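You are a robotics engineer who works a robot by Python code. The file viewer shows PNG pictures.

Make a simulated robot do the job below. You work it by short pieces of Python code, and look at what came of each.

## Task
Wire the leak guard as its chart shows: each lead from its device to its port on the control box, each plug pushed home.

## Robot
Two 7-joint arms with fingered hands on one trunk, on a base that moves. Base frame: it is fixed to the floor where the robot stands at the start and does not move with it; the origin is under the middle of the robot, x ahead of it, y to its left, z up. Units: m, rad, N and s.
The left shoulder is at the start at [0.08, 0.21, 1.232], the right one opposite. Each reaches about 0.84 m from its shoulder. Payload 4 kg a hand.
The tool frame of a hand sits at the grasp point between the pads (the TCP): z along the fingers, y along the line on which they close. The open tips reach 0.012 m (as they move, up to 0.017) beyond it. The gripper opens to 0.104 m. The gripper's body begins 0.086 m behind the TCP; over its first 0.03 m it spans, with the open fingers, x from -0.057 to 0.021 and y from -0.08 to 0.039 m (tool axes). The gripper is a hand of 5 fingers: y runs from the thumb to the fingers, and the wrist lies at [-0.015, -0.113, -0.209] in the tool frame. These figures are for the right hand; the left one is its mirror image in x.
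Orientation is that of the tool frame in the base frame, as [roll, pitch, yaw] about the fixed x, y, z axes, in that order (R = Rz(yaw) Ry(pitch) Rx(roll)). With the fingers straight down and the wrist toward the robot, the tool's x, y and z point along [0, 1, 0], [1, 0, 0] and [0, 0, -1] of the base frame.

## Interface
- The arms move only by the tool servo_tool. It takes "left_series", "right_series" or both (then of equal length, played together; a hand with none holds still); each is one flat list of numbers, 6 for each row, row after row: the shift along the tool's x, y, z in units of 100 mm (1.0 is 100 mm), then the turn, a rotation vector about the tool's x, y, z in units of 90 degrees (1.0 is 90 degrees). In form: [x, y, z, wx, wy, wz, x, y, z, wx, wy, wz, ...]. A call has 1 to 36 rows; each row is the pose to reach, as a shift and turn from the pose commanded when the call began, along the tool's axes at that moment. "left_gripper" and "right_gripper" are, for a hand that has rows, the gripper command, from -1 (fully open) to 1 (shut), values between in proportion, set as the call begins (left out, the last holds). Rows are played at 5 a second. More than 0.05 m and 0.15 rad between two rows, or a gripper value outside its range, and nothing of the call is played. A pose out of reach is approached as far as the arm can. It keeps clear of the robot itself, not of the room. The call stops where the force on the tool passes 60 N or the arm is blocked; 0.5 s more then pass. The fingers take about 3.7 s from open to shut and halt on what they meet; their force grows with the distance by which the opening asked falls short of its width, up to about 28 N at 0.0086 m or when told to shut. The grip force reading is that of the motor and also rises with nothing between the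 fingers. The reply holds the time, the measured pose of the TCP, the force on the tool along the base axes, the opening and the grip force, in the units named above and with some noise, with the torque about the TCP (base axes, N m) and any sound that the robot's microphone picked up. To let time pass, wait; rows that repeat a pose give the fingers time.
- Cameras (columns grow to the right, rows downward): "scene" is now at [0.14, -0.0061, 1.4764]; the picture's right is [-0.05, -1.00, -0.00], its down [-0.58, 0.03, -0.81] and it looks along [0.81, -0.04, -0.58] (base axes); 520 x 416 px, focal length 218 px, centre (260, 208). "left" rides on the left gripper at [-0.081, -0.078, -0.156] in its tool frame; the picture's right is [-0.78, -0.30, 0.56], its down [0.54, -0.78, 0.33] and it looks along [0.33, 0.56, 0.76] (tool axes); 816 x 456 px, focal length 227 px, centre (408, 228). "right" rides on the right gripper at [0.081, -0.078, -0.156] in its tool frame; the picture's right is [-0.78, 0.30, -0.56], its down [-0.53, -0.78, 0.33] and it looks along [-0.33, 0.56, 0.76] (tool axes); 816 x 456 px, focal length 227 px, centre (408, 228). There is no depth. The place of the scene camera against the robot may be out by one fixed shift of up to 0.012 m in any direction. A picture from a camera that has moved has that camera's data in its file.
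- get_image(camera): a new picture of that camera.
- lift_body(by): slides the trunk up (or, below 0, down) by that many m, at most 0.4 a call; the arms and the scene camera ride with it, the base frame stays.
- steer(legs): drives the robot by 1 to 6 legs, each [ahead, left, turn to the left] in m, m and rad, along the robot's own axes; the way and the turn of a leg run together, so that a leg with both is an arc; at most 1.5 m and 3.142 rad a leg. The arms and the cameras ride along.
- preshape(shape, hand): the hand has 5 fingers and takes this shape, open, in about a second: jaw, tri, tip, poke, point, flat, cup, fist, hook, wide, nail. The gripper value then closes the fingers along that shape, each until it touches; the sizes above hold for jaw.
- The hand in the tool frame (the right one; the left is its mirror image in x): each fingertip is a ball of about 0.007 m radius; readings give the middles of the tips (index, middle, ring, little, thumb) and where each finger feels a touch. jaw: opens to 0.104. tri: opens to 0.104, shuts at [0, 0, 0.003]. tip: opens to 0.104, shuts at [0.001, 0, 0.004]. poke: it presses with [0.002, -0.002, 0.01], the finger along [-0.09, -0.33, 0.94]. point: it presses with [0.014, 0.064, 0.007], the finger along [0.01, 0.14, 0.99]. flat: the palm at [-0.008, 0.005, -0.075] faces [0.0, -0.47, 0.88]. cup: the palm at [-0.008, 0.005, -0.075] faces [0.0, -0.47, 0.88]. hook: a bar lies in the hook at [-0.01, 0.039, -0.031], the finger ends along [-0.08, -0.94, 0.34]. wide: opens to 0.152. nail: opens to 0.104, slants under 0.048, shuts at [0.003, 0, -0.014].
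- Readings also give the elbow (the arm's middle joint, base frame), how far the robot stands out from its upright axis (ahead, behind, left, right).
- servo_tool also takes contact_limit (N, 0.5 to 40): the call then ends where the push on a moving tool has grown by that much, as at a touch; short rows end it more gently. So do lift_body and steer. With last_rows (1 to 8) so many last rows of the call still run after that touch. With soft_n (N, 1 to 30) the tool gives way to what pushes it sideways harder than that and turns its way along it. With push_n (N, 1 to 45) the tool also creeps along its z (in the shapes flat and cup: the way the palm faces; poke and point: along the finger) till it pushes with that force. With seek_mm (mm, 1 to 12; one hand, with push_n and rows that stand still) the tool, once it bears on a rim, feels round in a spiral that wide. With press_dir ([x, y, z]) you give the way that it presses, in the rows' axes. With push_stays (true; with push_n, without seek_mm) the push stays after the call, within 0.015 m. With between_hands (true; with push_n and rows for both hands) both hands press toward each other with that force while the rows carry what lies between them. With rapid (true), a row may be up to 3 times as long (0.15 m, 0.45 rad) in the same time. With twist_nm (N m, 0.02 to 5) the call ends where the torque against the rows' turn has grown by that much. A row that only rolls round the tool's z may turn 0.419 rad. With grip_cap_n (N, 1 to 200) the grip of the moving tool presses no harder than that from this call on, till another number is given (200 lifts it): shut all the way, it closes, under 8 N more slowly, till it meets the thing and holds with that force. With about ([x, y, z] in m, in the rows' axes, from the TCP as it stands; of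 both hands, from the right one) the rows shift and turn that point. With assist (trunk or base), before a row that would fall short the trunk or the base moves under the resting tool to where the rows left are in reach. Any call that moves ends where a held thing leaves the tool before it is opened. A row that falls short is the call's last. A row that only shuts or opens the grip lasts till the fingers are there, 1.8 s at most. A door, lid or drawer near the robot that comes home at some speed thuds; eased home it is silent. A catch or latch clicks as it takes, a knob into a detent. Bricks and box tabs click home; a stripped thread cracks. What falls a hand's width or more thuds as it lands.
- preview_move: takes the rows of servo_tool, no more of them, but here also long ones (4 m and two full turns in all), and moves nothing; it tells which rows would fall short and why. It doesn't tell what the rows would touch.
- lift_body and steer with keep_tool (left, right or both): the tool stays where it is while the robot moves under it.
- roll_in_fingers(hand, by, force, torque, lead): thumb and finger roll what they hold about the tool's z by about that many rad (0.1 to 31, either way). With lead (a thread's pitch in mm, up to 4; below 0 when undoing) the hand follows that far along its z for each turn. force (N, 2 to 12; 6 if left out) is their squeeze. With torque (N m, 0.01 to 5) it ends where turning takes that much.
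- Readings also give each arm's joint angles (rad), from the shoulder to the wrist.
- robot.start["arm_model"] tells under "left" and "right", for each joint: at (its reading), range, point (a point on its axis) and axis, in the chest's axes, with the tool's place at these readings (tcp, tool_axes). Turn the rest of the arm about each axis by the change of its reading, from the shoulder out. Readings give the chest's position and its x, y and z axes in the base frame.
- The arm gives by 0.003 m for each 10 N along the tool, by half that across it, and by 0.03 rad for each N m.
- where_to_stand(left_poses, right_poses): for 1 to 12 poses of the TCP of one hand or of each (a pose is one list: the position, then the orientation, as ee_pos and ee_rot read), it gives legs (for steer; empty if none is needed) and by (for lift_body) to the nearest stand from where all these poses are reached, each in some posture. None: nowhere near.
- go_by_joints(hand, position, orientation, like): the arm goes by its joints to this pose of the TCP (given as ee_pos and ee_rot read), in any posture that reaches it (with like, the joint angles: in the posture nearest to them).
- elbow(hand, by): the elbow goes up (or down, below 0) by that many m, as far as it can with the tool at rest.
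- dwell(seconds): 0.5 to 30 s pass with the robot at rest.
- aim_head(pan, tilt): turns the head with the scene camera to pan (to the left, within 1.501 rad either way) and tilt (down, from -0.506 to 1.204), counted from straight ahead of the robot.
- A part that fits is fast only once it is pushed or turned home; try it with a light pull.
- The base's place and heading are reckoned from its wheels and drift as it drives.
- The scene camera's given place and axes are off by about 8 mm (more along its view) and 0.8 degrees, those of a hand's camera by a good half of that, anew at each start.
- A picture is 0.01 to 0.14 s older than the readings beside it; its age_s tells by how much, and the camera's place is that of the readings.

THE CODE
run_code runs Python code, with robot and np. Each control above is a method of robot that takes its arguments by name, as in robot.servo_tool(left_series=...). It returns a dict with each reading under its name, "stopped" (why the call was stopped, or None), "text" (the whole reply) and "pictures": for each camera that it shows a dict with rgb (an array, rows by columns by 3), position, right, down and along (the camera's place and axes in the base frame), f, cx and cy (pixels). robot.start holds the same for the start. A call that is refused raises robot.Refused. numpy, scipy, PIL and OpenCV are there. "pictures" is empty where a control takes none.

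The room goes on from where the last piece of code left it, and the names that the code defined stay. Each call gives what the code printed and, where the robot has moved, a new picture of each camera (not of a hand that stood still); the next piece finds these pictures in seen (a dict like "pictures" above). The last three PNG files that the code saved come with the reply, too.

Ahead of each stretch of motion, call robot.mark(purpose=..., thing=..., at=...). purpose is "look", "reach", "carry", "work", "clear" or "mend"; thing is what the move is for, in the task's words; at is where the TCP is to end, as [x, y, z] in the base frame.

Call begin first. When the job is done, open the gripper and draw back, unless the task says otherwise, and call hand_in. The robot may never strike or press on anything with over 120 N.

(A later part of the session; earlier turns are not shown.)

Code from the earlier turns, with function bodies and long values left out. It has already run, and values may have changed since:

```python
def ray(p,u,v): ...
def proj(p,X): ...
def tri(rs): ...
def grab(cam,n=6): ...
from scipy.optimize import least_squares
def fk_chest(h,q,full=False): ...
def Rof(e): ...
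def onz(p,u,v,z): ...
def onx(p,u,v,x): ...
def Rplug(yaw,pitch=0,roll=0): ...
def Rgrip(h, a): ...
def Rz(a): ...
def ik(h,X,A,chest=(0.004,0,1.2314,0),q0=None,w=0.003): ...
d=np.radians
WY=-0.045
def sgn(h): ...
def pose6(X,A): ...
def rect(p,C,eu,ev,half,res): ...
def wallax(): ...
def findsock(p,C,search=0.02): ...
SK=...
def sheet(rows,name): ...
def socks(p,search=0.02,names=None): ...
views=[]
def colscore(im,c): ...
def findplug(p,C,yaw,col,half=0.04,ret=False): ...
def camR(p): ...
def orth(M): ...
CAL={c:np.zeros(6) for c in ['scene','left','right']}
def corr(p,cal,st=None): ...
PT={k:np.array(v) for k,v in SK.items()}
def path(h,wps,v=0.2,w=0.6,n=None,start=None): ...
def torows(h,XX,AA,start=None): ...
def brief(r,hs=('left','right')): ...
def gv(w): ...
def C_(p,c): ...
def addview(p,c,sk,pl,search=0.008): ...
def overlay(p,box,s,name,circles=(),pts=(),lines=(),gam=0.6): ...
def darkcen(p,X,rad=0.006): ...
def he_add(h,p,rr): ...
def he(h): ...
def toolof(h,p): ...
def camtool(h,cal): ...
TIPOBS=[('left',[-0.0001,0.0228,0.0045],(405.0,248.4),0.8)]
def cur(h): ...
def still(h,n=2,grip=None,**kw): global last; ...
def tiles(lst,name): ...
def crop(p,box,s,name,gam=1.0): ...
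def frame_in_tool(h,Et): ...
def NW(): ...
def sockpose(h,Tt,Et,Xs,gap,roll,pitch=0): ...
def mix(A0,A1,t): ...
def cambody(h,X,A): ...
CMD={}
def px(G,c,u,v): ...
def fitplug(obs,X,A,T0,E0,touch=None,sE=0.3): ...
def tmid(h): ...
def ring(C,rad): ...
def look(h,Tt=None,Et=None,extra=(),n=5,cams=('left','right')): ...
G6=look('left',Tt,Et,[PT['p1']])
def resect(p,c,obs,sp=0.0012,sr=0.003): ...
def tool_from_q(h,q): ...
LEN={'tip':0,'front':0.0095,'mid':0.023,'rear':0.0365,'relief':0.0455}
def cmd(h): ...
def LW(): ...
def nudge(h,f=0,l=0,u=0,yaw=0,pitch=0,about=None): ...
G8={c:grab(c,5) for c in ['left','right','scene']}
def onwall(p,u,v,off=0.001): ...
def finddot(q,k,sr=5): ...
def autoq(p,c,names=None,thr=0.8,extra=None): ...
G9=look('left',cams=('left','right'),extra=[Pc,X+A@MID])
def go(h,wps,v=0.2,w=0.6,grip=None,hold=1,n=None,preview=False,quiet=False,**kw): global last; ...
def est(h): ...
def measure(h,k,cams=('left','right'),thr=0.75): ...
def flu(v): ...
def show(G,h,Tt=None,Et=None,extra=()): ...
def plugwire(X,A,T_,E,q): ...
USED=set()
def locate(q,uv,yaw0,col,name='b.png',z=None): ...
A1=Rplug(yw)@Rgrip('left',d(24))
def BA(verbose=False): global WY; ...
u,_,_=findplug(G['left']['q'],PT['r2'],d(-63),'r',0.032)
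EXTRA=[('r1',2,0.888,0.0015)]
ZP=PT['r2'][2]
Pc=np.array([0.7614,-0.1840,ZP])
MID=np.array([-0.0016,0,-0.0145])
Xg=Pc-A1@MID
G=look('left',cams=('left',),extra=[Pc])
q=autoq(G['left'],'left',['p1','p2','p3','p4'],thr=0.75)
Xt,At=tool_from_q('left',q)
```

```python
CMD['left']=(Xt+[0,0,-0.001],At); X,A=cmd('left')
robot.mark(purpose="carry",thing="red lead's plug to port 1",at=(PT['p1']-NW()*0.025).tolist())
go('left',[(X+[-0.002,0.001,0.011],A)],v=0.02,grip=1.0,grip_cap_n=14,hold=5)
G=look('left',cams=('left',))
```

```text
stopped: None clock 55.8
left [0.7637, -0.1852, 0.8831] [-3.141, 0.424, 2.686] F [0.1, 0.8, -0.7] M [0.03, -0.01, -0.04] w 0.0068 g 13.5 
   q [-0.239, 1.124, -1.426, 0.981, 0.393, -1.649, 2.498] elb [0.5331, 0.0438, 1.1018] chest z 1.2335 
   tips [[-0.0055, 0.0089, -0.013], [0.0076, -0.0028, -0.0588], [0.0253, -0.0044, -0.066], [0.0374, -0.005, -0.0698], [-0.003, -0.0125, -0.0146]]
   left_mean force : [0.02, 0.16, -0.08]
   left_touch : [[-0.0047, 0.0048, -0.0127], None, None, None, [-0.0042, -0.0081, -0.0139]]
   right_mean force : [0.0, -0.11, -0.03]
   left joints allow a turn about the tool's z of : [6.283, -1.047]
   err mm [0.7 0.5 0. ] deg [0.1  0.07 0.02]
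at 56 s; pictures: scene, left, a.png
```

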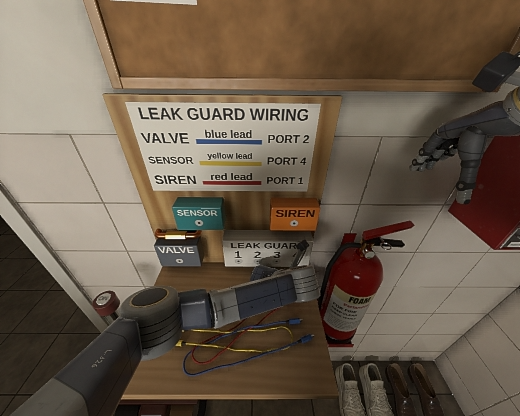

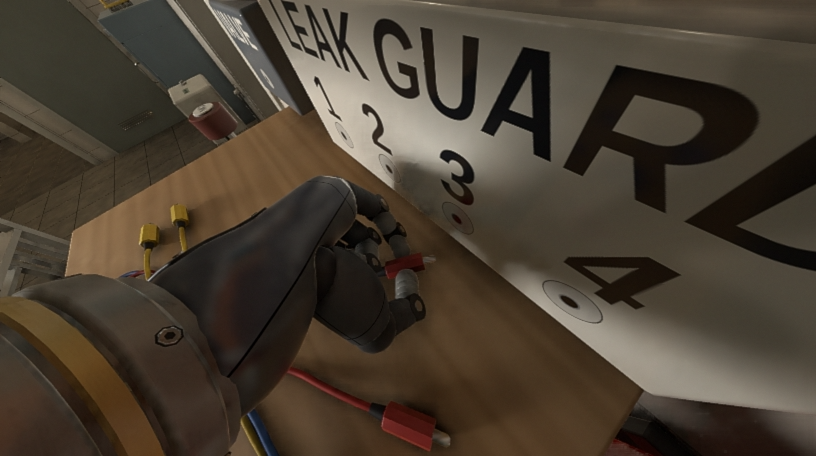

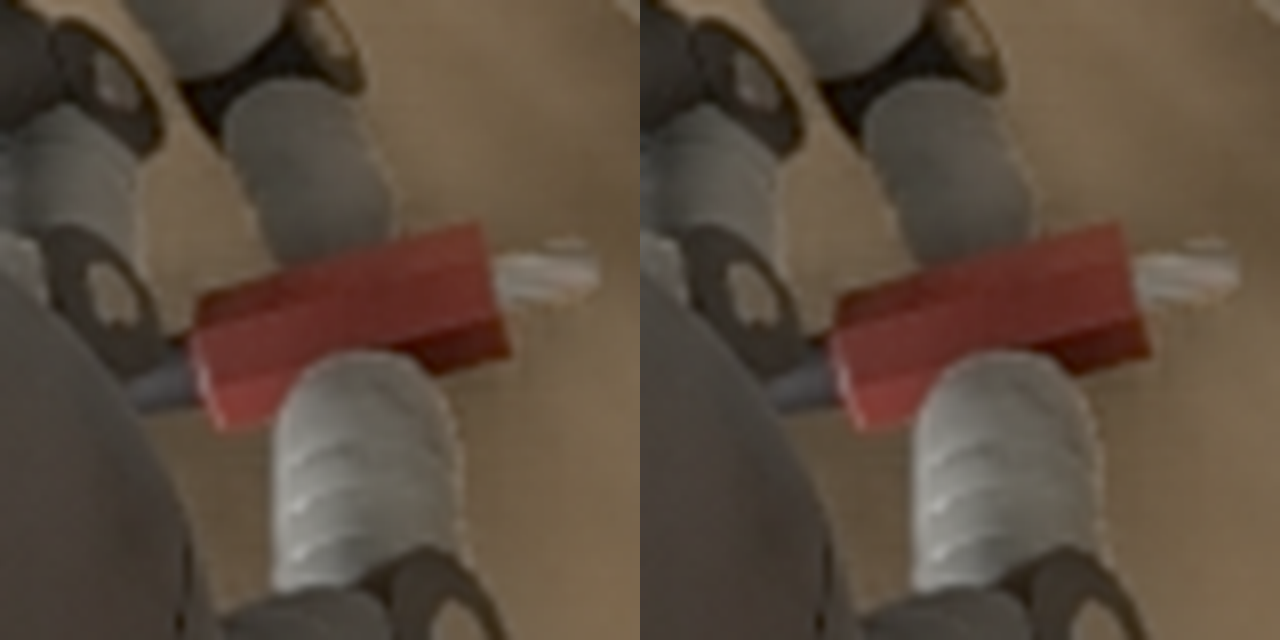

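```python
def fit_hand(G,h,picks,a,other=None,sE=0.06):
    # plug pose in the tool from the hand camera's picks, the touch points and (if given) another camera's picks
    E0=np.array([sgn(h)*np.cos(a),0,np.sin(a)]) if np.isscalar(a) else a; F=frame_in_tool(h,E0); tm=tmid(h); ct=camtool(h,CAL[h])
    def un(x):
        E=F@np.array([1,x[3],x[4]]); return x[:3],E/np.linalg.norm(E)
    def f(x):
        T_,E=un(x); res=[(proj(ct,T_-E*LEN[k]*(1+x[5]))-px(G,h,*u))/0.5 for k,u in picks.items()]
        for c,pk in (other or {}).items():
            X,A=G[h]['tool']; res+=[(proj(G[c]['q'],X+x[6:9]+A@(T_-E*LEN[k]*(1+x[5])))-px(G,c,*u))/0.5 for k,u in pk.items()]
        off=F.T@(T_-tm); res+=[[x[3]/0.3,x[4]/sE,x[5]/0.03],off[1:]/0.0009,x[6:9]/0.0007]
        return np.concatenate(res)
    r_=least_squares(f,np.r_[tm+E0*0.023,np.zeros(6)],x_scale=[.001]*3+[.03]*3+[.001]*3); T_,E=un(r_.x)
    print('T',T_,'E',E,'yaw,pitch in hand',np.degrees(r_.x[3:5]).round(1),'scale',r_.x[5].round(3),'grip to tip',((T_-tm)@E).round(4),'shift',r_.x[6:9],'res',r_.fun.round(1)); return T_,E
Tt,Et=fit_hand(G,'left',{'tip':(603,266),'front':(496,290),'rear':(200,367)},d(24))
ROLL=d(22); Xp,Ap=sockpose('left',Tt,Et,PT['p1'],0.014,ROLL); X,A=cmd('left')
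wps=[((X+Xp)/2+[-0.008,0,0.006],mix(A,Ap,0.45)),(Xp,Ap)]
XX,AA=path('left',wps,0.06,0.3,start=cmd('left'))
for X_,A_ in list(zip(XX,AA))[::2]+[(Xp+NW()*0.025,Ap)]:
    cb=cambody('left',X_,A_); print(((cb-PT['p1'])@NW()).max().round(3),cb[:,1].min().round(3),cb[:,1].max().round(3),cb[:,2].min().round(3))
go('left',wps,v=0.06,w=0.3,hold=2)
G=measure('left','p1')
```

```text
T [-0.0256 -0.0035 -0.0033] E [-0.8952 -0.0925  0.4359] yaw,pitch in hand [-5.3 -2. ] scale 0.045 grip to tip 0.0234 shift [0. 0. 0.] res [-0.8 -0.7 -0.   0.   0.5 -0.1 -0.3 -0.6  1.5 -2.1 -0.6  0.   0.   0. ]
-0.031 -0.285 -0.235 1.049
-0.03 -0.261 -0.211 1.065
-0.026 -0.23 -0.181 1.083
-0.021 -0.198 -0.151 1.097
-0.016 -0.167 -0.122 1.108
-0.01 -0.136 -0.093 1.116
-0.006 -0.12 -0.079 1.119
0.019 -0.121 -0.08 1.119
stopped: None clock 58.9
left [0.7615, -0.0914, 0.9352] [-2.735, 0.384, -2.921] F [0.4, 0.0, -0.8] M [-0.02, -0.01, 0.02] w 0.0067 g 14.4 
   q [0.066, 1.073, -1.157, 1.265, 0.508, -1.854, 2.761] elb [0.5281, 0.1257, 1.0839] chest z 1.2324 
   tips [[-0.0051, 0.0098, -0.0123], [0.0076, -0.0028, -0.0588], [0.0253, -0.0044, -0.066], [0.0374, -0.005, -0.0698], [-0.0052, -0.0129, -0.015]]
   left_mean force : [0.47, 0.08, -0.69]
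   left_touch : [[-0.0052, 0.005, -0.0127], None, None, None, [-0.0047, -0.0081, -0.014]]
   right_mean force : [0.31, 0.2, -0.2]
   left joints allow a turn about the tool's z of : [6.283, -0.698]
   err mm [0.9 0.4 0.3] deg [0.34 0.12 0.03]
   valve [ 0.1 -0.1] 0.36;   p1 [-0.1 -1.2] 0.89;   p2 [-0.2 -1.5] 0.93;
resect left [-0.2 -0.8  0.1 -0.8  0.2  0.1] [-0.  0.  0.  0.]
   siren [-0.6  0.2] 0.95;   p1 [-0.8  0.2] 0.92;   p2 [-0.6  0.2] 0.91;   p3 [-0.4  0.2] 0.95;   p4 [-0.4  0.2] 0.94;
resect right [ 0.4 -0.1 -0.   0.  -0.6 -0.9] [ 0.1 -0.   0.1  0.   0.   0.  -0.1  0.  -0.  -0. ]
true-cmd [ 0.9 -0.5  0.4] true-est [-0.  -0.9  0. ]
tip-hole (f,l,u) [-13.04  -0.49   0.32]
at 59 s; pictures: scene, left, a.png
```

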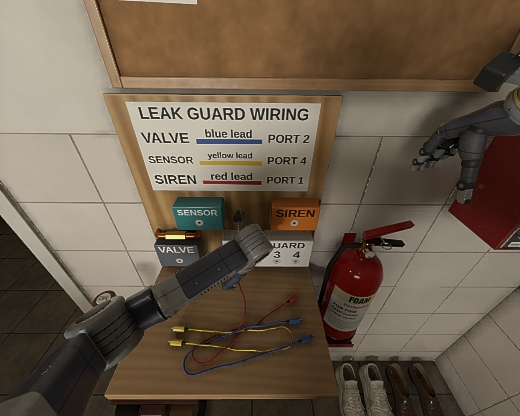

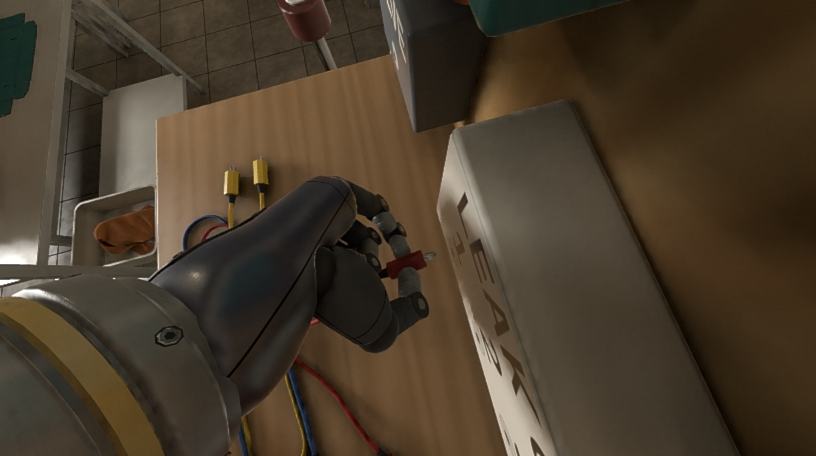

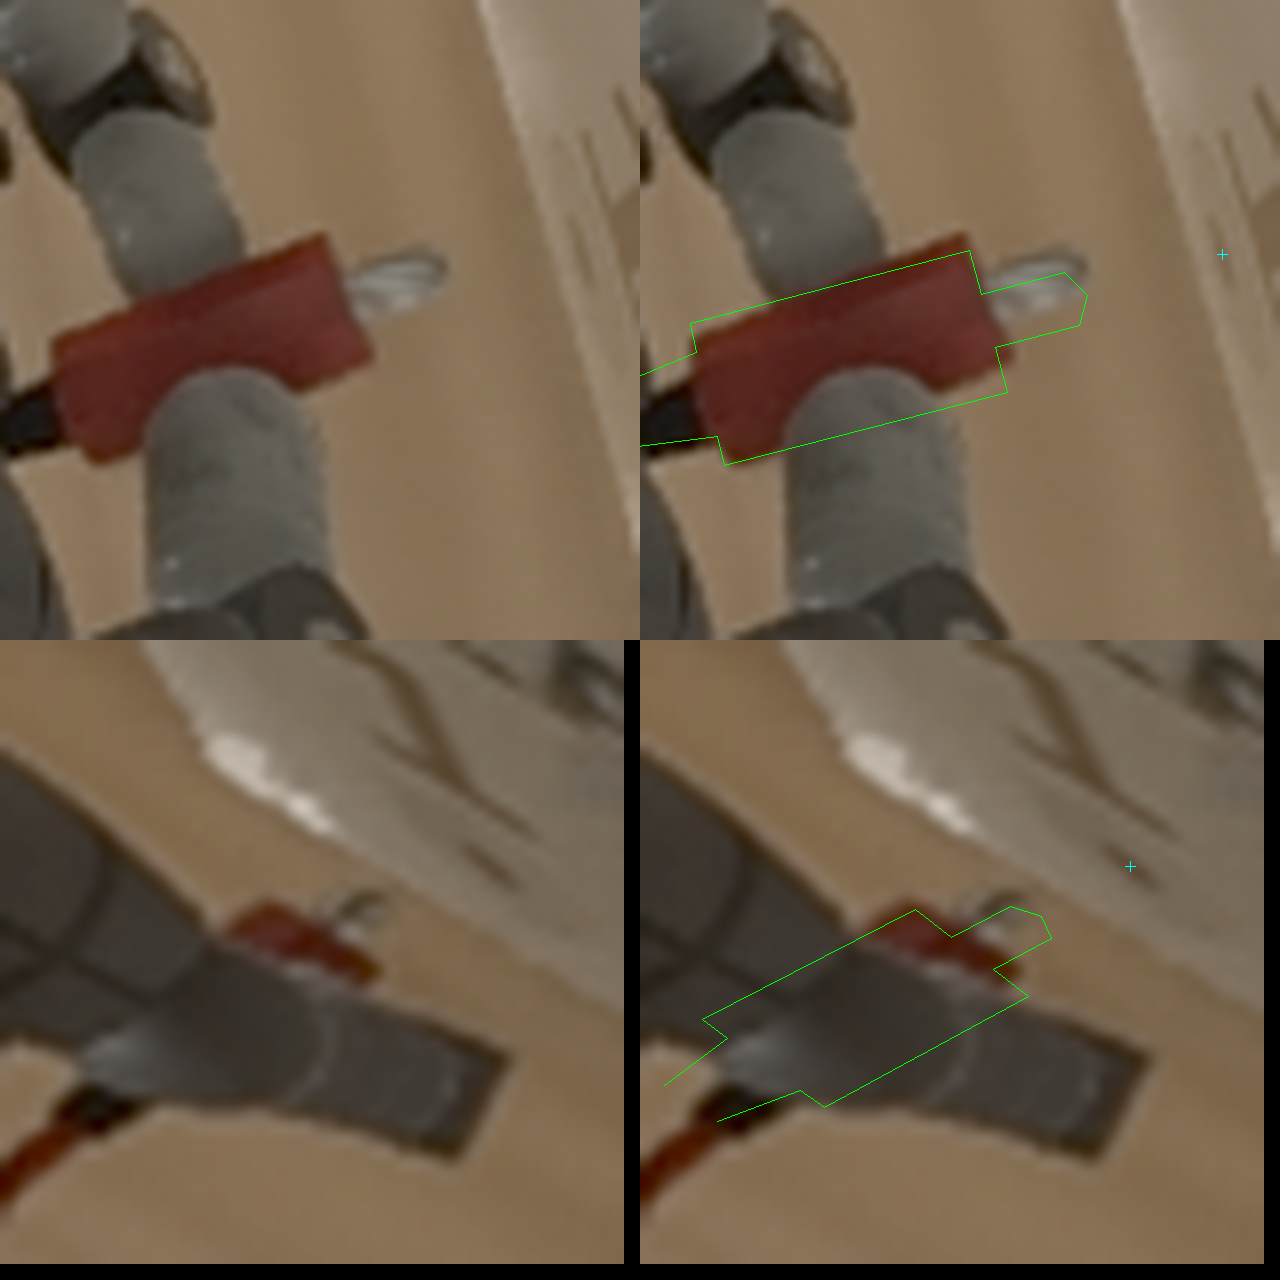

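```python
LEN={'tip':0,'front':0.010,'mid':0.024,'rear':0.038,'relief':0.0475}
def plugwire(X,A,T_,E,q):
    tip=X+A@T_; e=A@E; v=tip-q['position']; n=np.cross(e,v); n/=np.linalg.norm(n)
    pr=[(0,0),(0.0015,0.0025),(0.01,0.0025),(0.01,0.0067),(0.038,0.0067),(0.038,0.004),(0.0475,0.0028)]
    return [[tip-e*a+n*b*s for a,b in pr] for s in (1,-1)]
Tt,Et=fit_hand(G,'left',{'tip':(449,261),'front':(351,295),'rear':(70,403)},d(24),{'right':{'tip':(388,899),'front':(322,934),'relief':(70,1128)}},sE=0.12)
Xt,At=G['left']['tool']; print(flu(Xt+At@Tt-PT['p1']),flu(At@Et)); show(G,'left',Tt,Et,[PT['p1']])
```

```text
T [-0.0274 -0.0009 -0.0038] E [-0.9352 -0.0232  0.3534] yaw,pitch in hand [-1.3  3.3] scale 0.003 grip to tip 0.0243 shift [0.0001 0.     0.0001] res [ 0.5 -0.3 -0.3  0.7  0.  -0.1 -0.3 -0.5  0.2  1.3  0.  -0.5 -0.1  0.5  0.1  0.7  0.4  0.2  0.   0.1]
[-11.87   2.56   0.46] [993.5   98.71  56.73]
at 59 s; pictures: a.png
```

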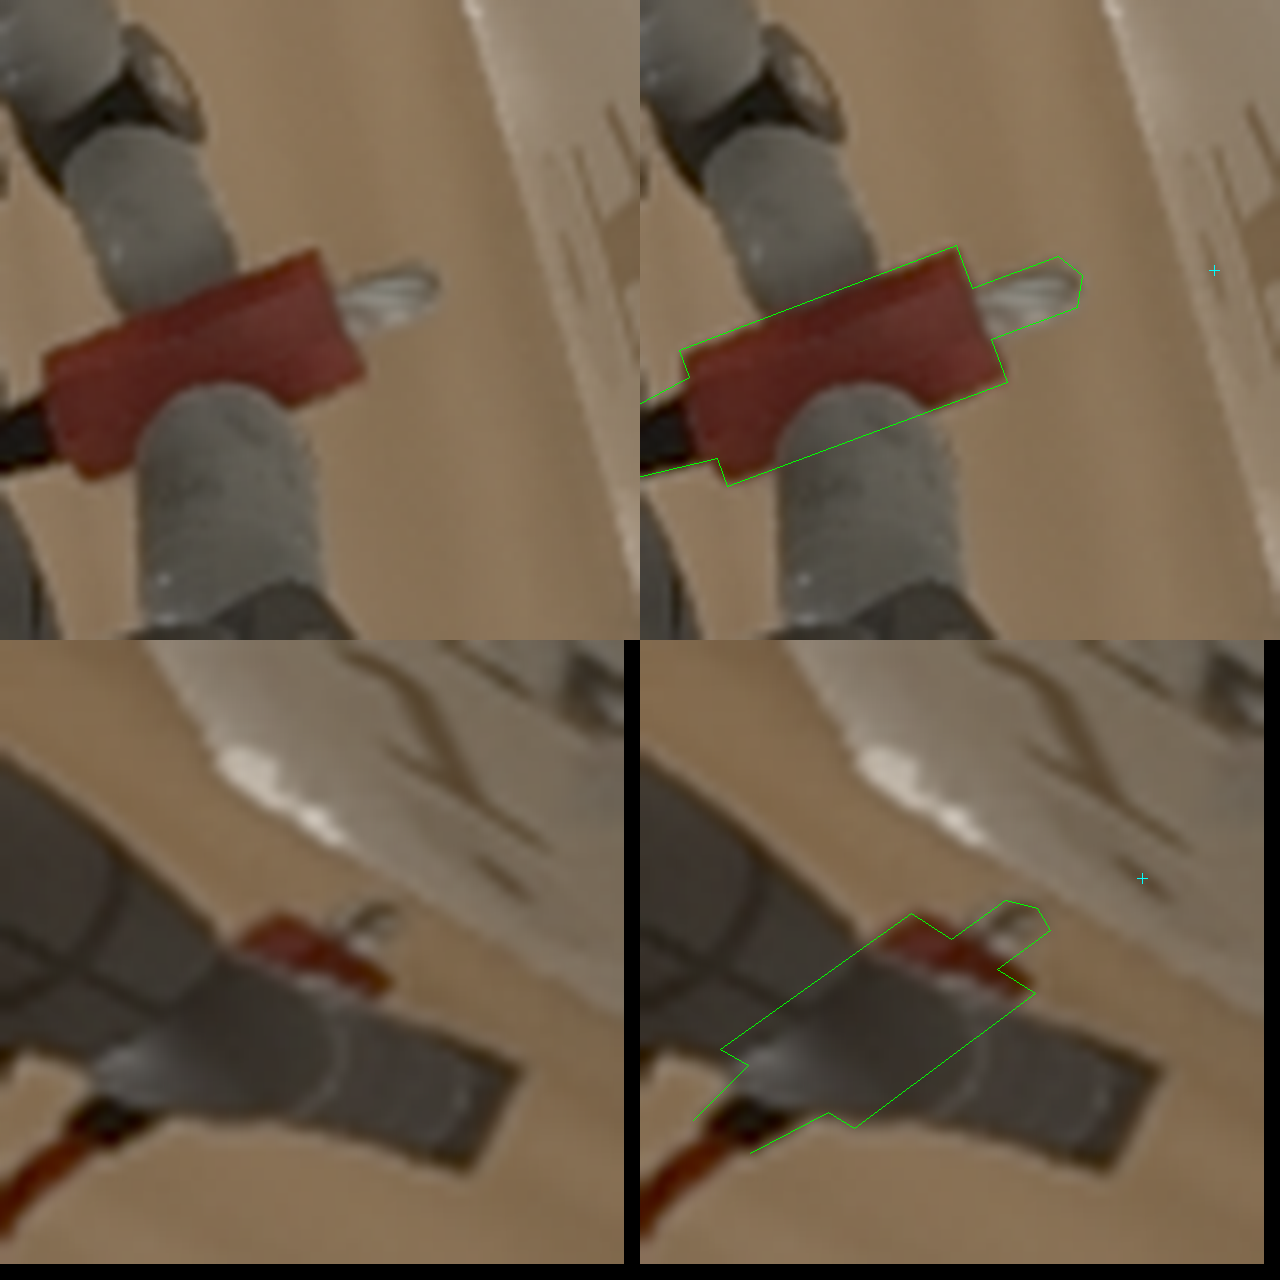

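```python
def setcmd(h,G,wt=0.7):
    Xt,At=G[h]['tool']; X,A=cmd(h); CMD[h]=(X+(Xt-X)*wt,mix(A,At,wt))
setcmd('left',G)
go('left',[sockpose('left',Tt,Et,PT['p1'],0.0015,ROLL)],v=0.02,w=0.15,hold=3)
G=measure('left','p1')
```

```text
stopped: None clock 60.8
left [0.7711, -0.0932, 0.9364] [-2.738, 0.324, -3.025] F [-0.5, 0.2, 1.0] M [0.01, 0.02, 0.01] w 0.0067 g 13.6 
   q [0.079, 1.112, -1.159, 1.208, 0.581, -1.805, 2.621] elb [0.532, 0.1304, 1.0924] chest z 1.2324 
   tips [[-0.0051, 0.0098, -0.0123], [0.0076, -0.0028, -0.0588], [0.0253, -0.0044, -0.066], [0.0374, -0.005, -0.0698], [-0.0052, -0.0129, -0.015]]
   left_mean force : [0.34, -0.26, -0.18]
   left_touch : [[-0.0051, 0.0047, -0.0125], None, None, None, [-0.0049, -0.0076, -0.0136]]
   right_mean force : [-0.21, 0.1, 0.05]
   left joints allow a turn about the tool's z of : [6.283, -0.873]
   err mm [ 1.  -0.1  0.2] deg [ 0.13  0.12 -0.19]
   valve [-5. -5.] 0.42;   p1 [ 2.6 -2.1] 0.91;   p2 [ 5. -5.] 0.71;   p3 [-0.5 -2.6] 0.22;
resect left [-2.1 -0.6 -0.1 -0.6  1.7  0.1] [-0.1  0.1]
   siren [-0.8  0.2] 0.95;   p1 [-1.4  0. ] 0.62;   p2 [-0.6  0.2] 0.94;   p3 [-0.5  0.2] 0.95;   p4 [-0.4  0.2] 0.94;
resect right [ 0.5 -0.3  0.1  0.2 -0.5 -0.8] [ 0.1 -0.   0.   0.  -0.   0.  -0.1 -0. ]
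true-cmd [-0.8 -0.6 -0. ] true-est [-1.8 -0.5 -0.2]
tip-hole (f,l,u) [-2.2  -0.75 -0.14]
at 61 s; pictures: scene, left, a.png
```

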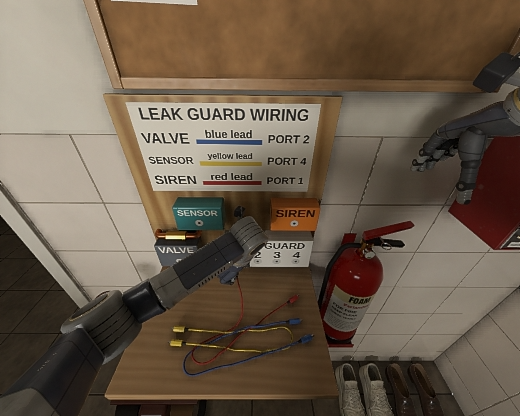

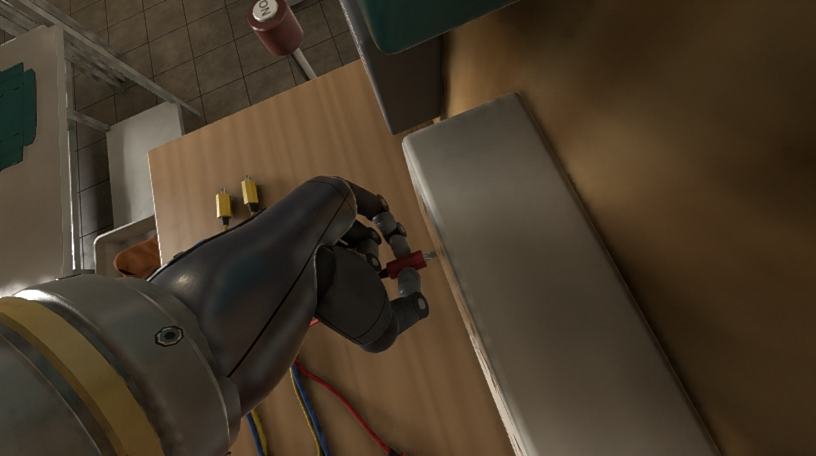

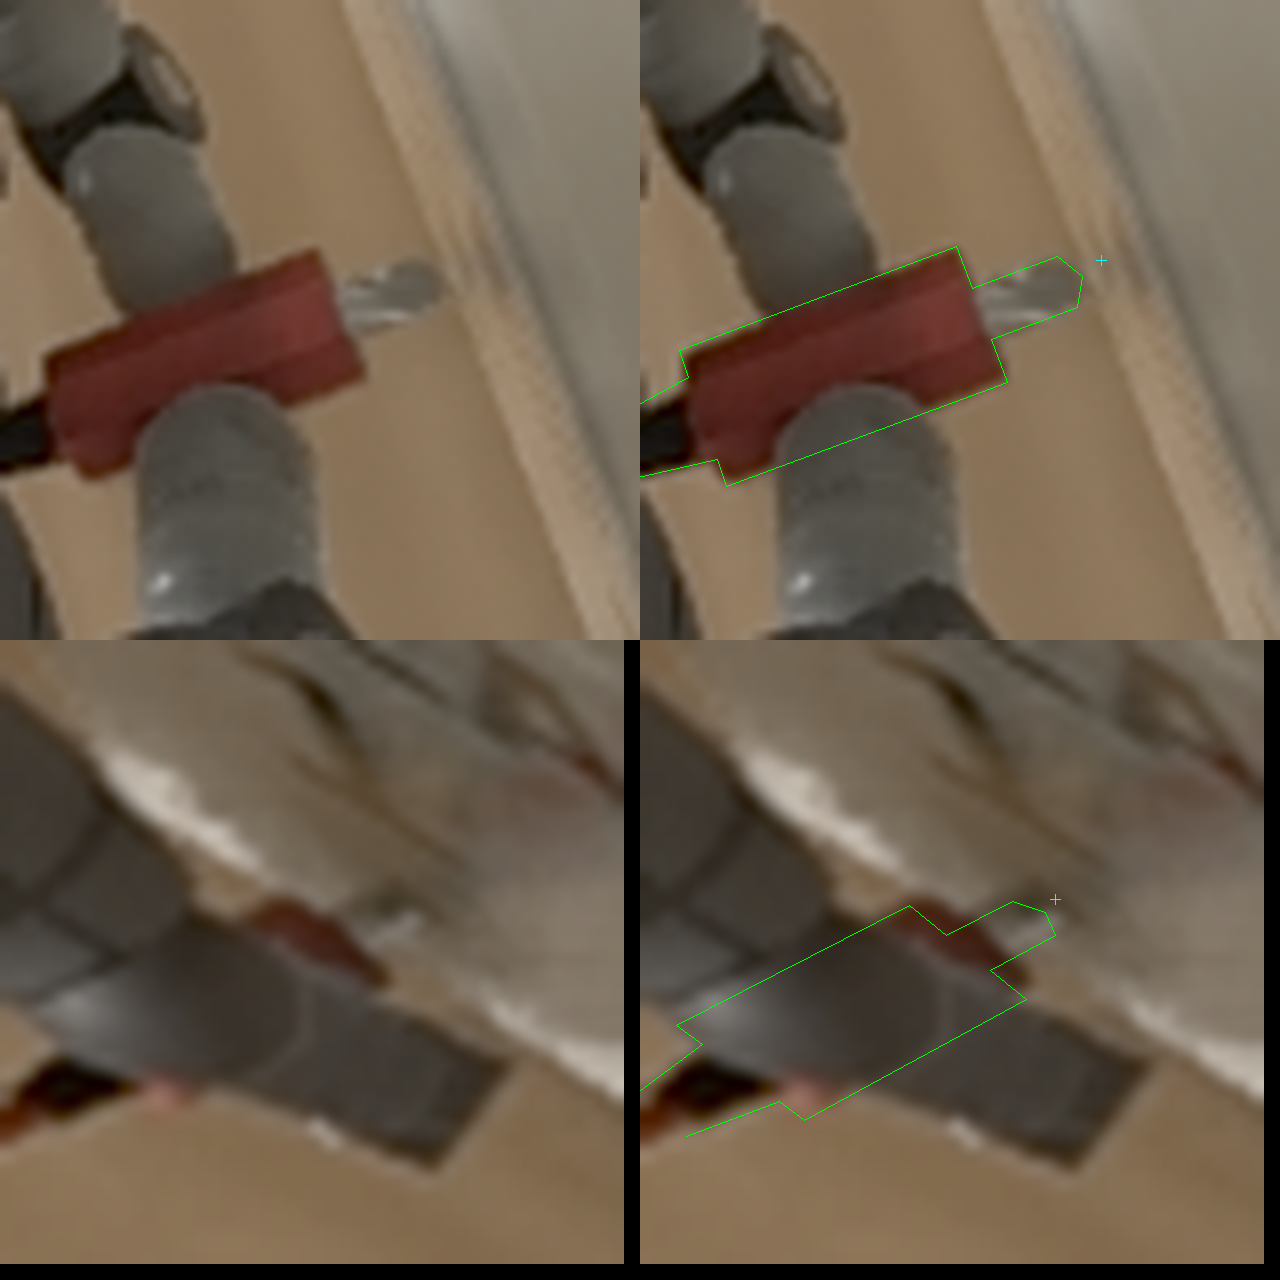

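```python
def peek(h,k,cams=('left','right'),n=4):
    G={c:grab(c,n) for c in cams}
    for c in cams:
        if c!=h: autoq(G[c],c,[m for m in SK if m not in USED and m!=k],0.8)
    G[h]['tool']=cur(h); show(G,h,Tt,Et,[PT[k]]); X,A=est(h); Xc,Ac=cmd(h); print('tip-hole est',flu(X+A@Tt-PT[k]),'cmd',flu(Xc+Ac@Tt-PT[k])); return G
robot.mark(purpose="work",thing="red lead's plug into port 1",at=nudge('left',12,0.4)[0].tolist())
go('left',[nudge('left',4.5,0.4)],v=0.005,hold=4)
G=peek('left','p1')
```

```text
stopped: None clock 64.1
left [0.7745, -0.0928, 0.9357] [-2.737, 0.325, -3.025] F [0.4, -2.8, 1.7] M [0.0, -0.03, -0.02] w 0.0068 g 14.2 
   q [0.075, 1.115, -1.155, 1.196, 0.579, -1.798, 2.615] elb [0.5341, 0.1289, 1.0957] chest z 1.2324 
   tips [[-0.0049, 0.0092, -0.0144], [0.0076, -0.0028, -0.0588], [0.0253, -0.0044, -0.066], [0.0374, -0.005, -0.0698], [-0.0056, -0.0138, -0.0151]]
   left_mean force : [-1.03, 0.87, -1.2]
   left_touch : [[-0.005, 0.0059, -0.0122], None, None, None, [-0.0052, -0.0087, -0.0138]]
   right_mean force : [0.04, 0.05, -0.13]
   left joints allow a turn about the tool's z of : [6.283, -0.873]
   err mm [ 0.1 -0.3 -0.1] deg [ 0.09  0.06 -0.27]
   siren [-0.8  0.1] 0.95;   p2 [-0.6  0.2] 0.94;   p3 [-0.6  0.1] 0.94;   p4 [-0.5  0.1] 0.94;
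resect right [ 0.3 -0.4  0.1 -0.  -0.6 -0.8] [ 0.1  0.  -0.  -0.1  0.   0.  -0.   0. ]
tip-hole est [ 3.17  0.02 -0.1 ] cmd [3.  0.4 0. ]
at 64 s; pictures: scene, left, a.png
```

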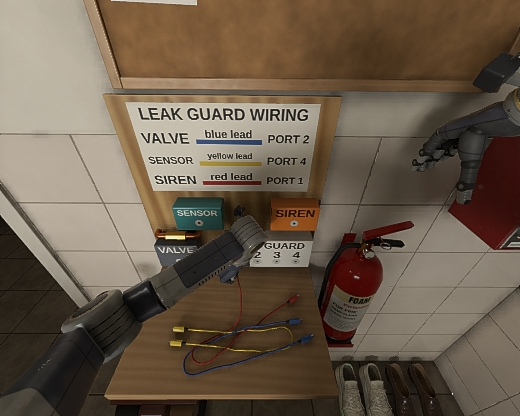

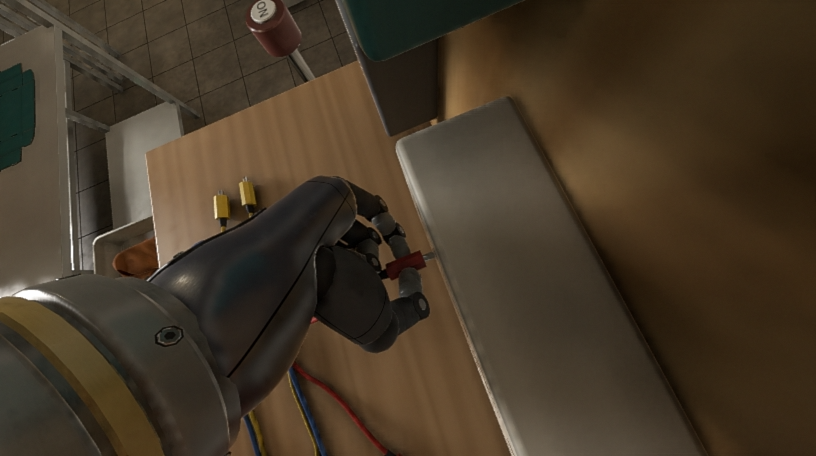

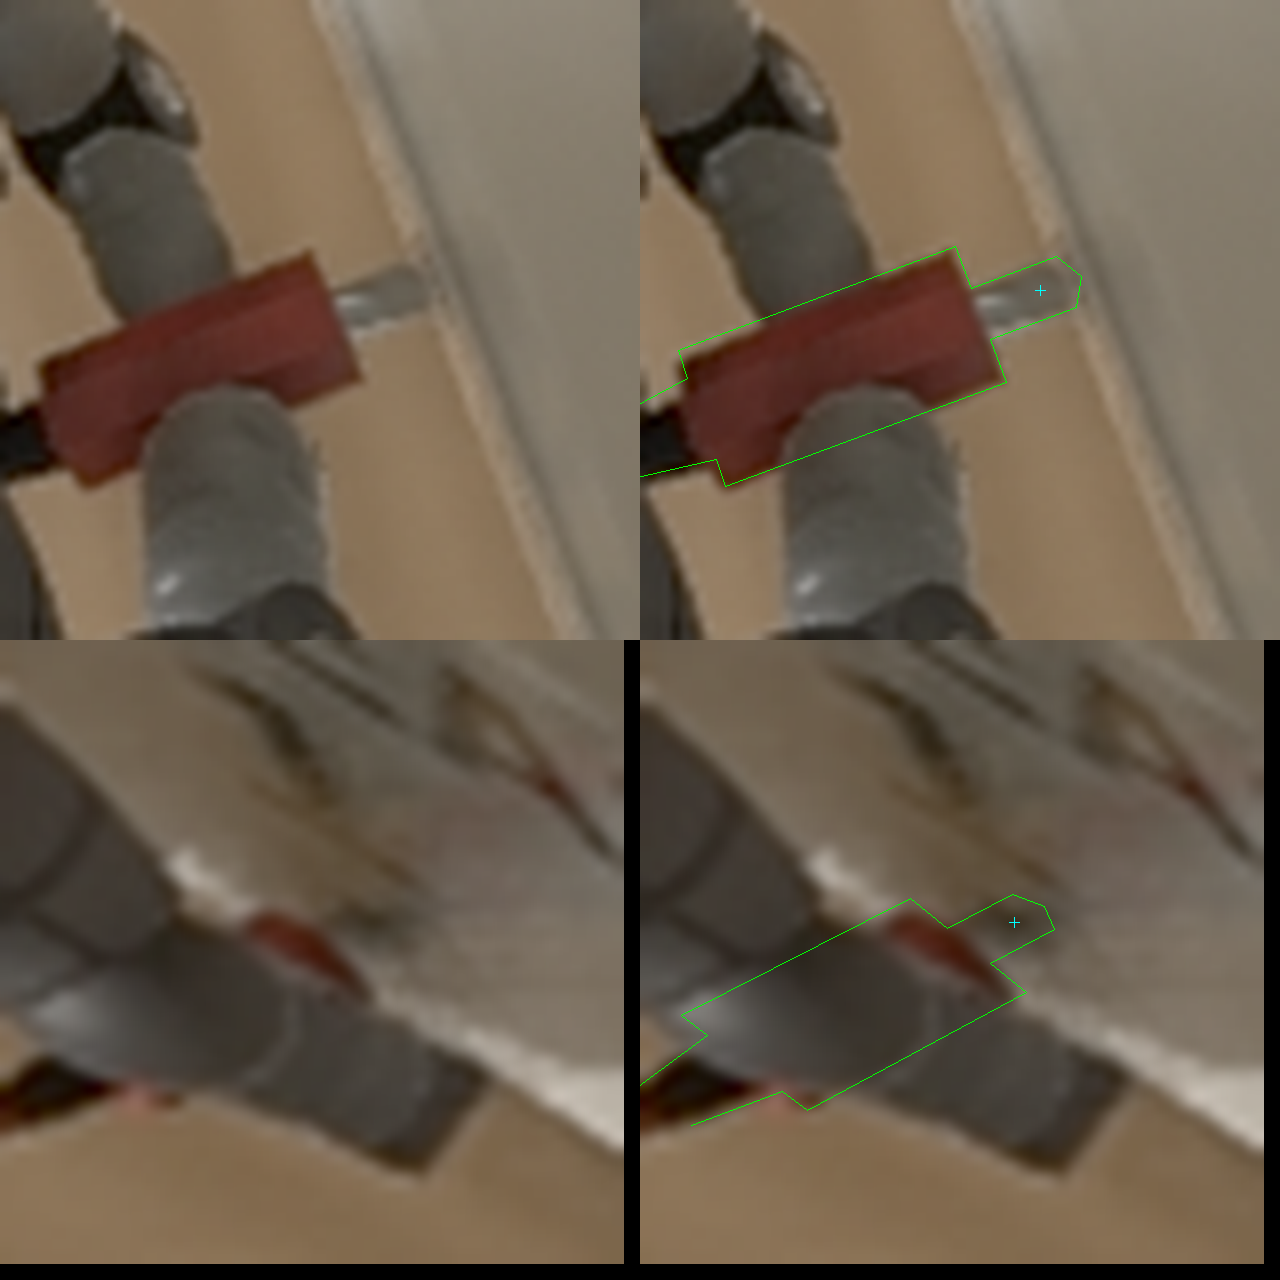

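```python
last=robot.dwell(seconds=1.5); brief(last,'left')
ims=[robot.get_image(camera='left')['pictures']['left'] for i in range(4)]
for p in ims: print(p['position'])
tiles([(p,(385,235,449,290),10) for p in ims],'a.png')
```

```text
stopped: None clock 65.6
left [0.7745, -0.0924, 0.9357] [-2.739, 0.326, -3.025] F [0.6, -2.0, 1.3] M [0.05, -0.03, -0.04] w 0.0069 g 14.0 
   q [0.077, 1.115, -1.157, 1.196, 0.579, -1.798, 2.613] elb [0.5341, 0.1289, 1.0957] chest z 1.2324 
   tips [[-0.0034, 0.0095, -0.014], [0.0076, -0.0028, -0.0588], [0.0253, -0.0044, -0.066], [0.0374, -0.005, -0.0698], [-0.0043, -0.0137, -0.0151]]
   left_mean force : [0.17, -2.35, 0.94]
   left_touch : [[-0.0033, 0.0052, -0.0127], None, None, None, [-0.0038, -0.0091, -0.0137]]
   right_mean force : [-0.13, 0.11, 0.07]
[ 0.799  -0.0999  1.1264]
[ 0.799  -0.0999  1.1264]
[ 0.799  -0.0999  1.1264]
[ 0.799  -0.0999  1.1264]
at 66 s; pictures: scene, a.png
```

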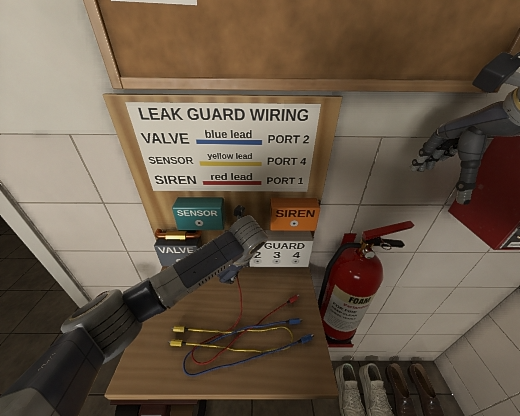

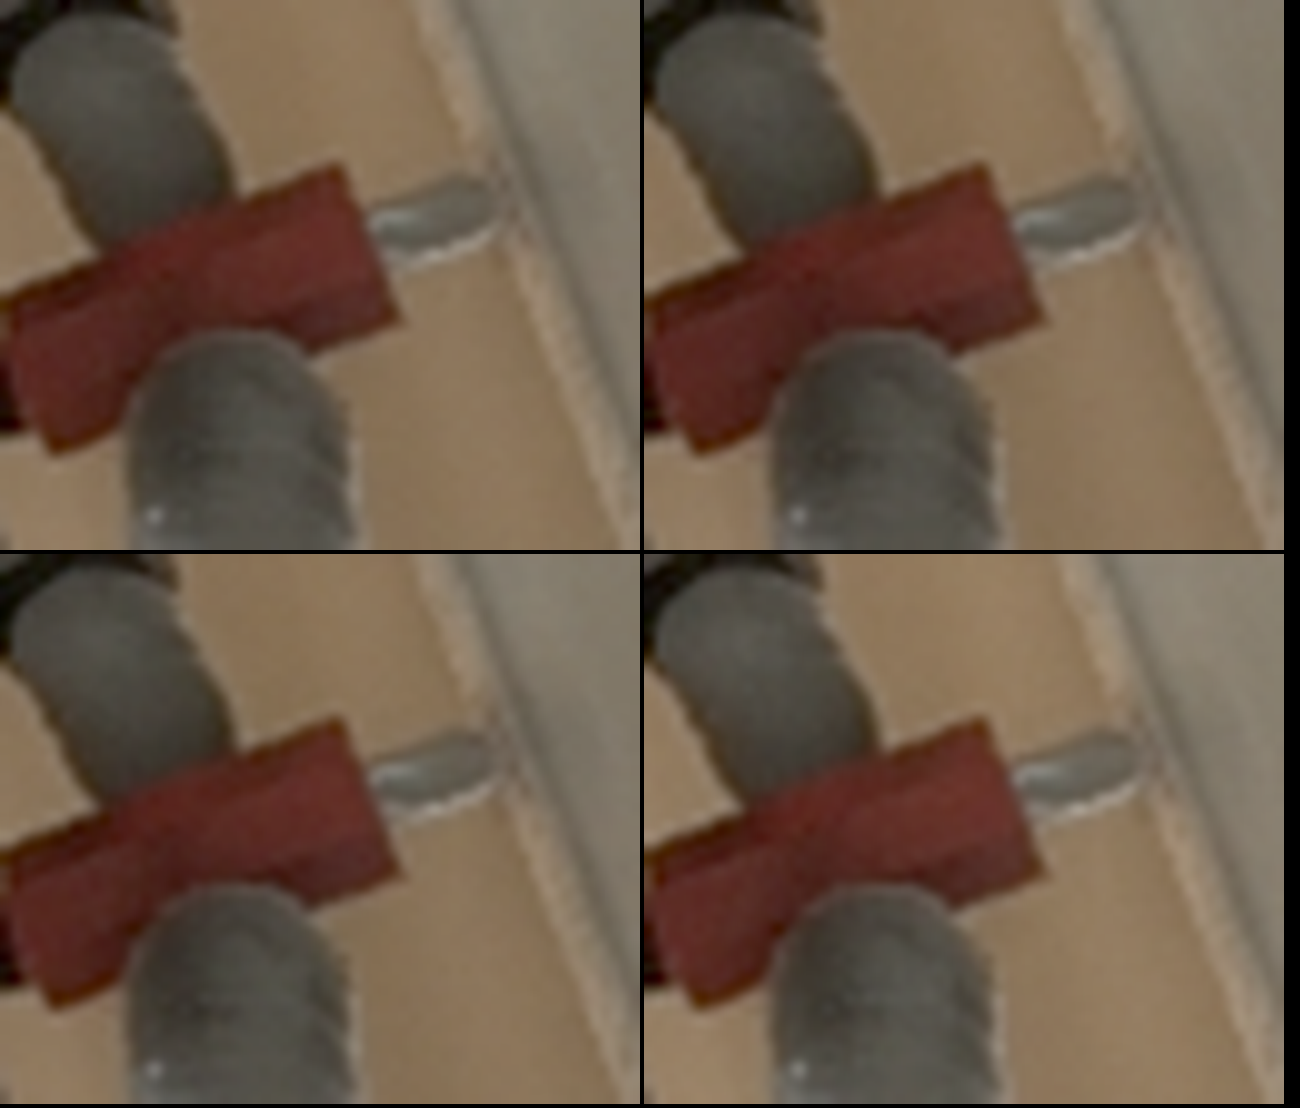

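```python
go('left',[nudge('left',2.5,-0.3,0.1)],v=0.004,hold=4)
G=peek('left','p1')
```

```text
stopped: None clock 67.6
left [0.7771, -0.0921, 0.9364] [-2.739, 0.326, -3.024] F [-2.0, -0.5, 1.1] M [-0.01, -0.06, -0.03] w 0.0077 g 14.1 
   q [0.072, 1.117, -1.155, 1.185, 0.579, -1.792, 2.609] elb [0.5333, 0.1262, 1.0954] chest z 1.2333 
   tips [[-0.0034, 0.0095, -0.014], [0.0076, -0.0028, -0.0588], [0.0253, -0.0044, -0.066], [0.0374, -0.005, -0.0698], [-0.004, -0.0129, -0.015]]
   left_mean force : [-1.91, -1.11, 1.45]
   left_touch : [[-0.0027, 0.0051, -0.0139], None, None, None, [-0.003, -0.0083, -0.0141]]
   right_mean force : [-0.22, -0.13, -0.19]
   left joints allow a turn about the tool's z of : [6.283, -0.873]
   err mm [-1.3  0.6 -0.5] deg [ 0.18  0.   -0.18]
   siren [-0.6  0.2] 0.95;   p2 [-0.5  0.2] 0.95;   p3 [-0.5  0.2] 0.94;   p4 [-0.5  0.1] 0.94;
resect right [ 0.3 -0.3  0.3 -0.1 -0.7 -0.5] [ 0.  -0.  -0.1 -0.   0.  -0.   0.   0.1]
tip-hole est [ 4.16  0.55 -0.39] cmd [5.5 0.1 0.1]
at 68 s; pictures: scene, a.png
```

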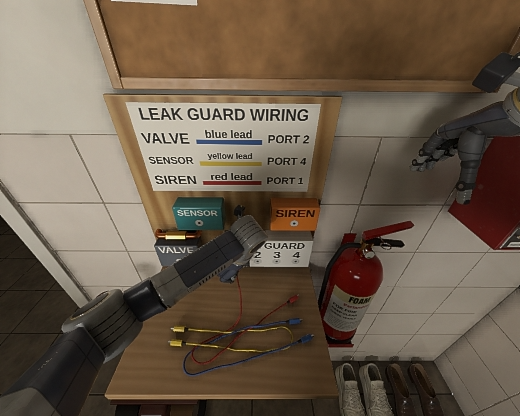

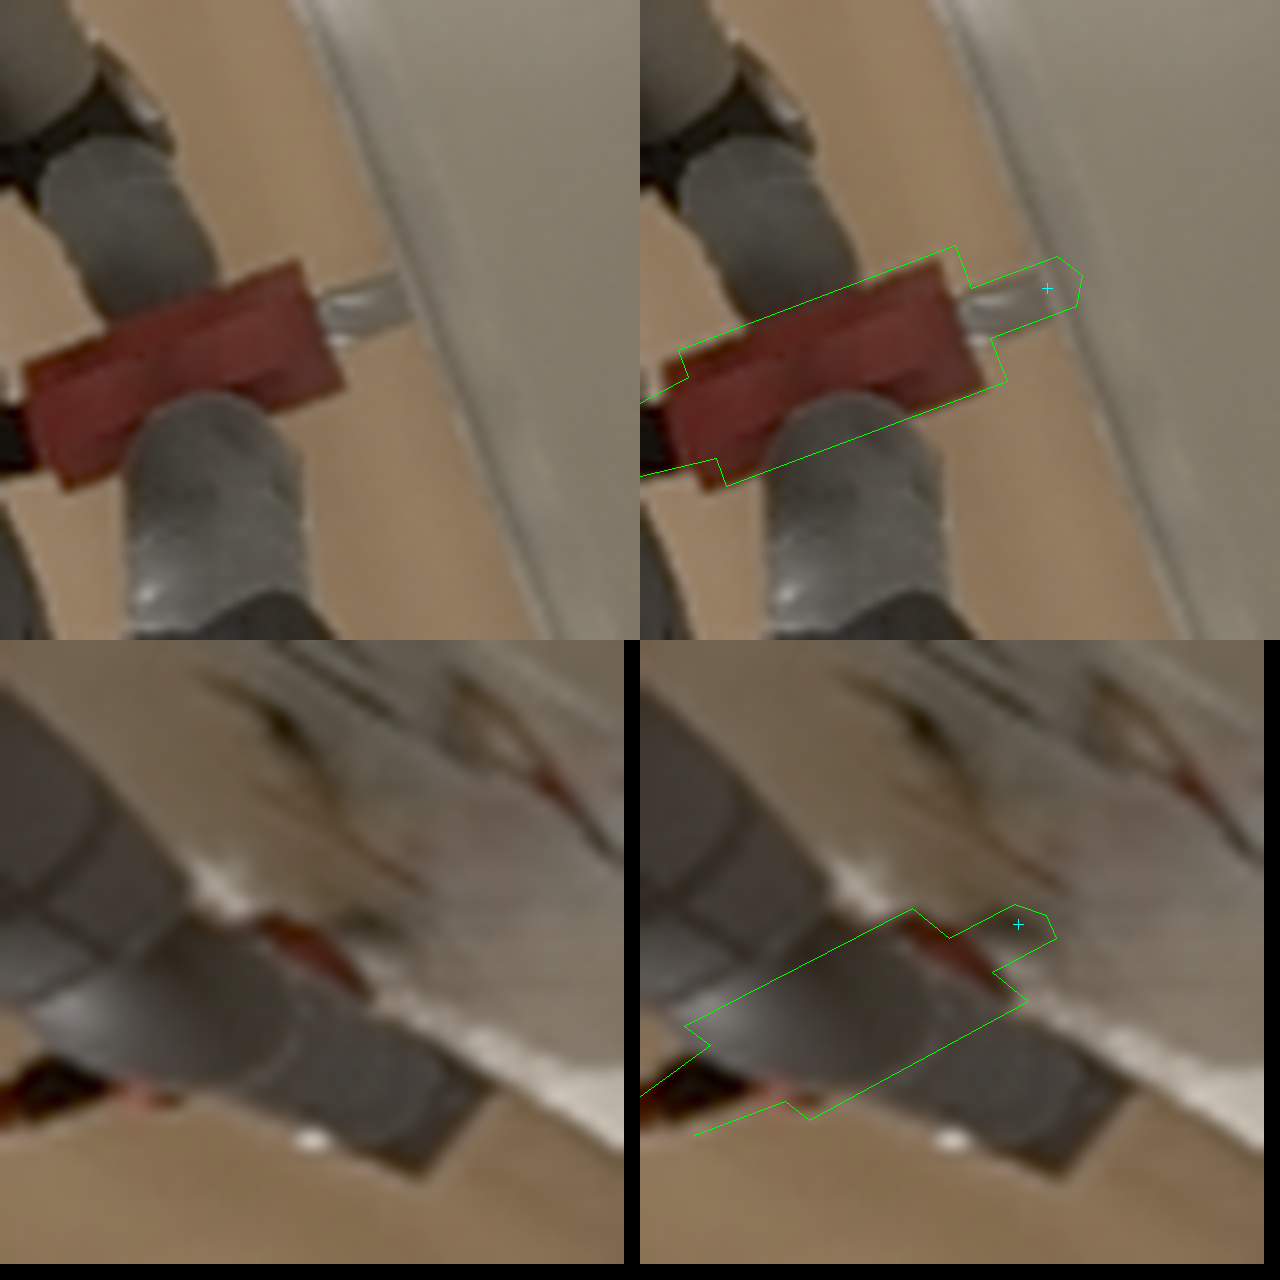

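```python
go('left',[nudge('left',3,-0.2,0.5)],v=0.004,hold=3)
G=peek('left','p1')
```

```text
stopped: None clock 69.5
left [0.7781, -0.0917, 0.9367] [-2.739, 0.326, -3.024] F [-4.4, -1.2, 0.9] M [0.03, -0.1, 0.03] w 0.0079 g 13.8 
   q [0.068, 1.122, -1.152, 1.173, 0.581, -1.791, 2.604] elb [0.5358, 0.1252, 1.0954] chest z 1.2333 
   tips [[-0.0044, 0.0095, -0.0139], [0.0076, -0.0028, -0.0588], [0.0253, -0.0044, -0.066], [0.0374, -0.005, -0.0698], [-0.0031, -0.0138, -0.0163]]
   left_mean force : [-4.02, 0.0, 0.52]
   left_touch : [[-0.003, 0.0057, -0.0126], None, None, None, [-0.0033, -0.0078, -0.015]]
   right_mean force : [-0.04, 0.15, -0.07]
   left joints allow a turn about the tool's z of : [6.283, -0.873]
   err mm [-2.6  1.2  0.2] deg [ 0.17  0.06 -0.17]
   siren [-0.6  0.2] 0.96;   p2 [-0.5  0.2] 0.94;   p3 [-0.5  0.1] 0.94;   p4 [-0.4  0.2] 0.94;
resect right [ 0.4 -0.2  0.2 -0.  -0.5 -0.5] [ 0.1 -0.  -0.  -0.   0.   0.1 -0.  -0. ]
tip-hole est [5.86 0.92 0.79] cmd [ 8.5 -0.1  0.6]
at 70 s; pictures: scene, a.png
```

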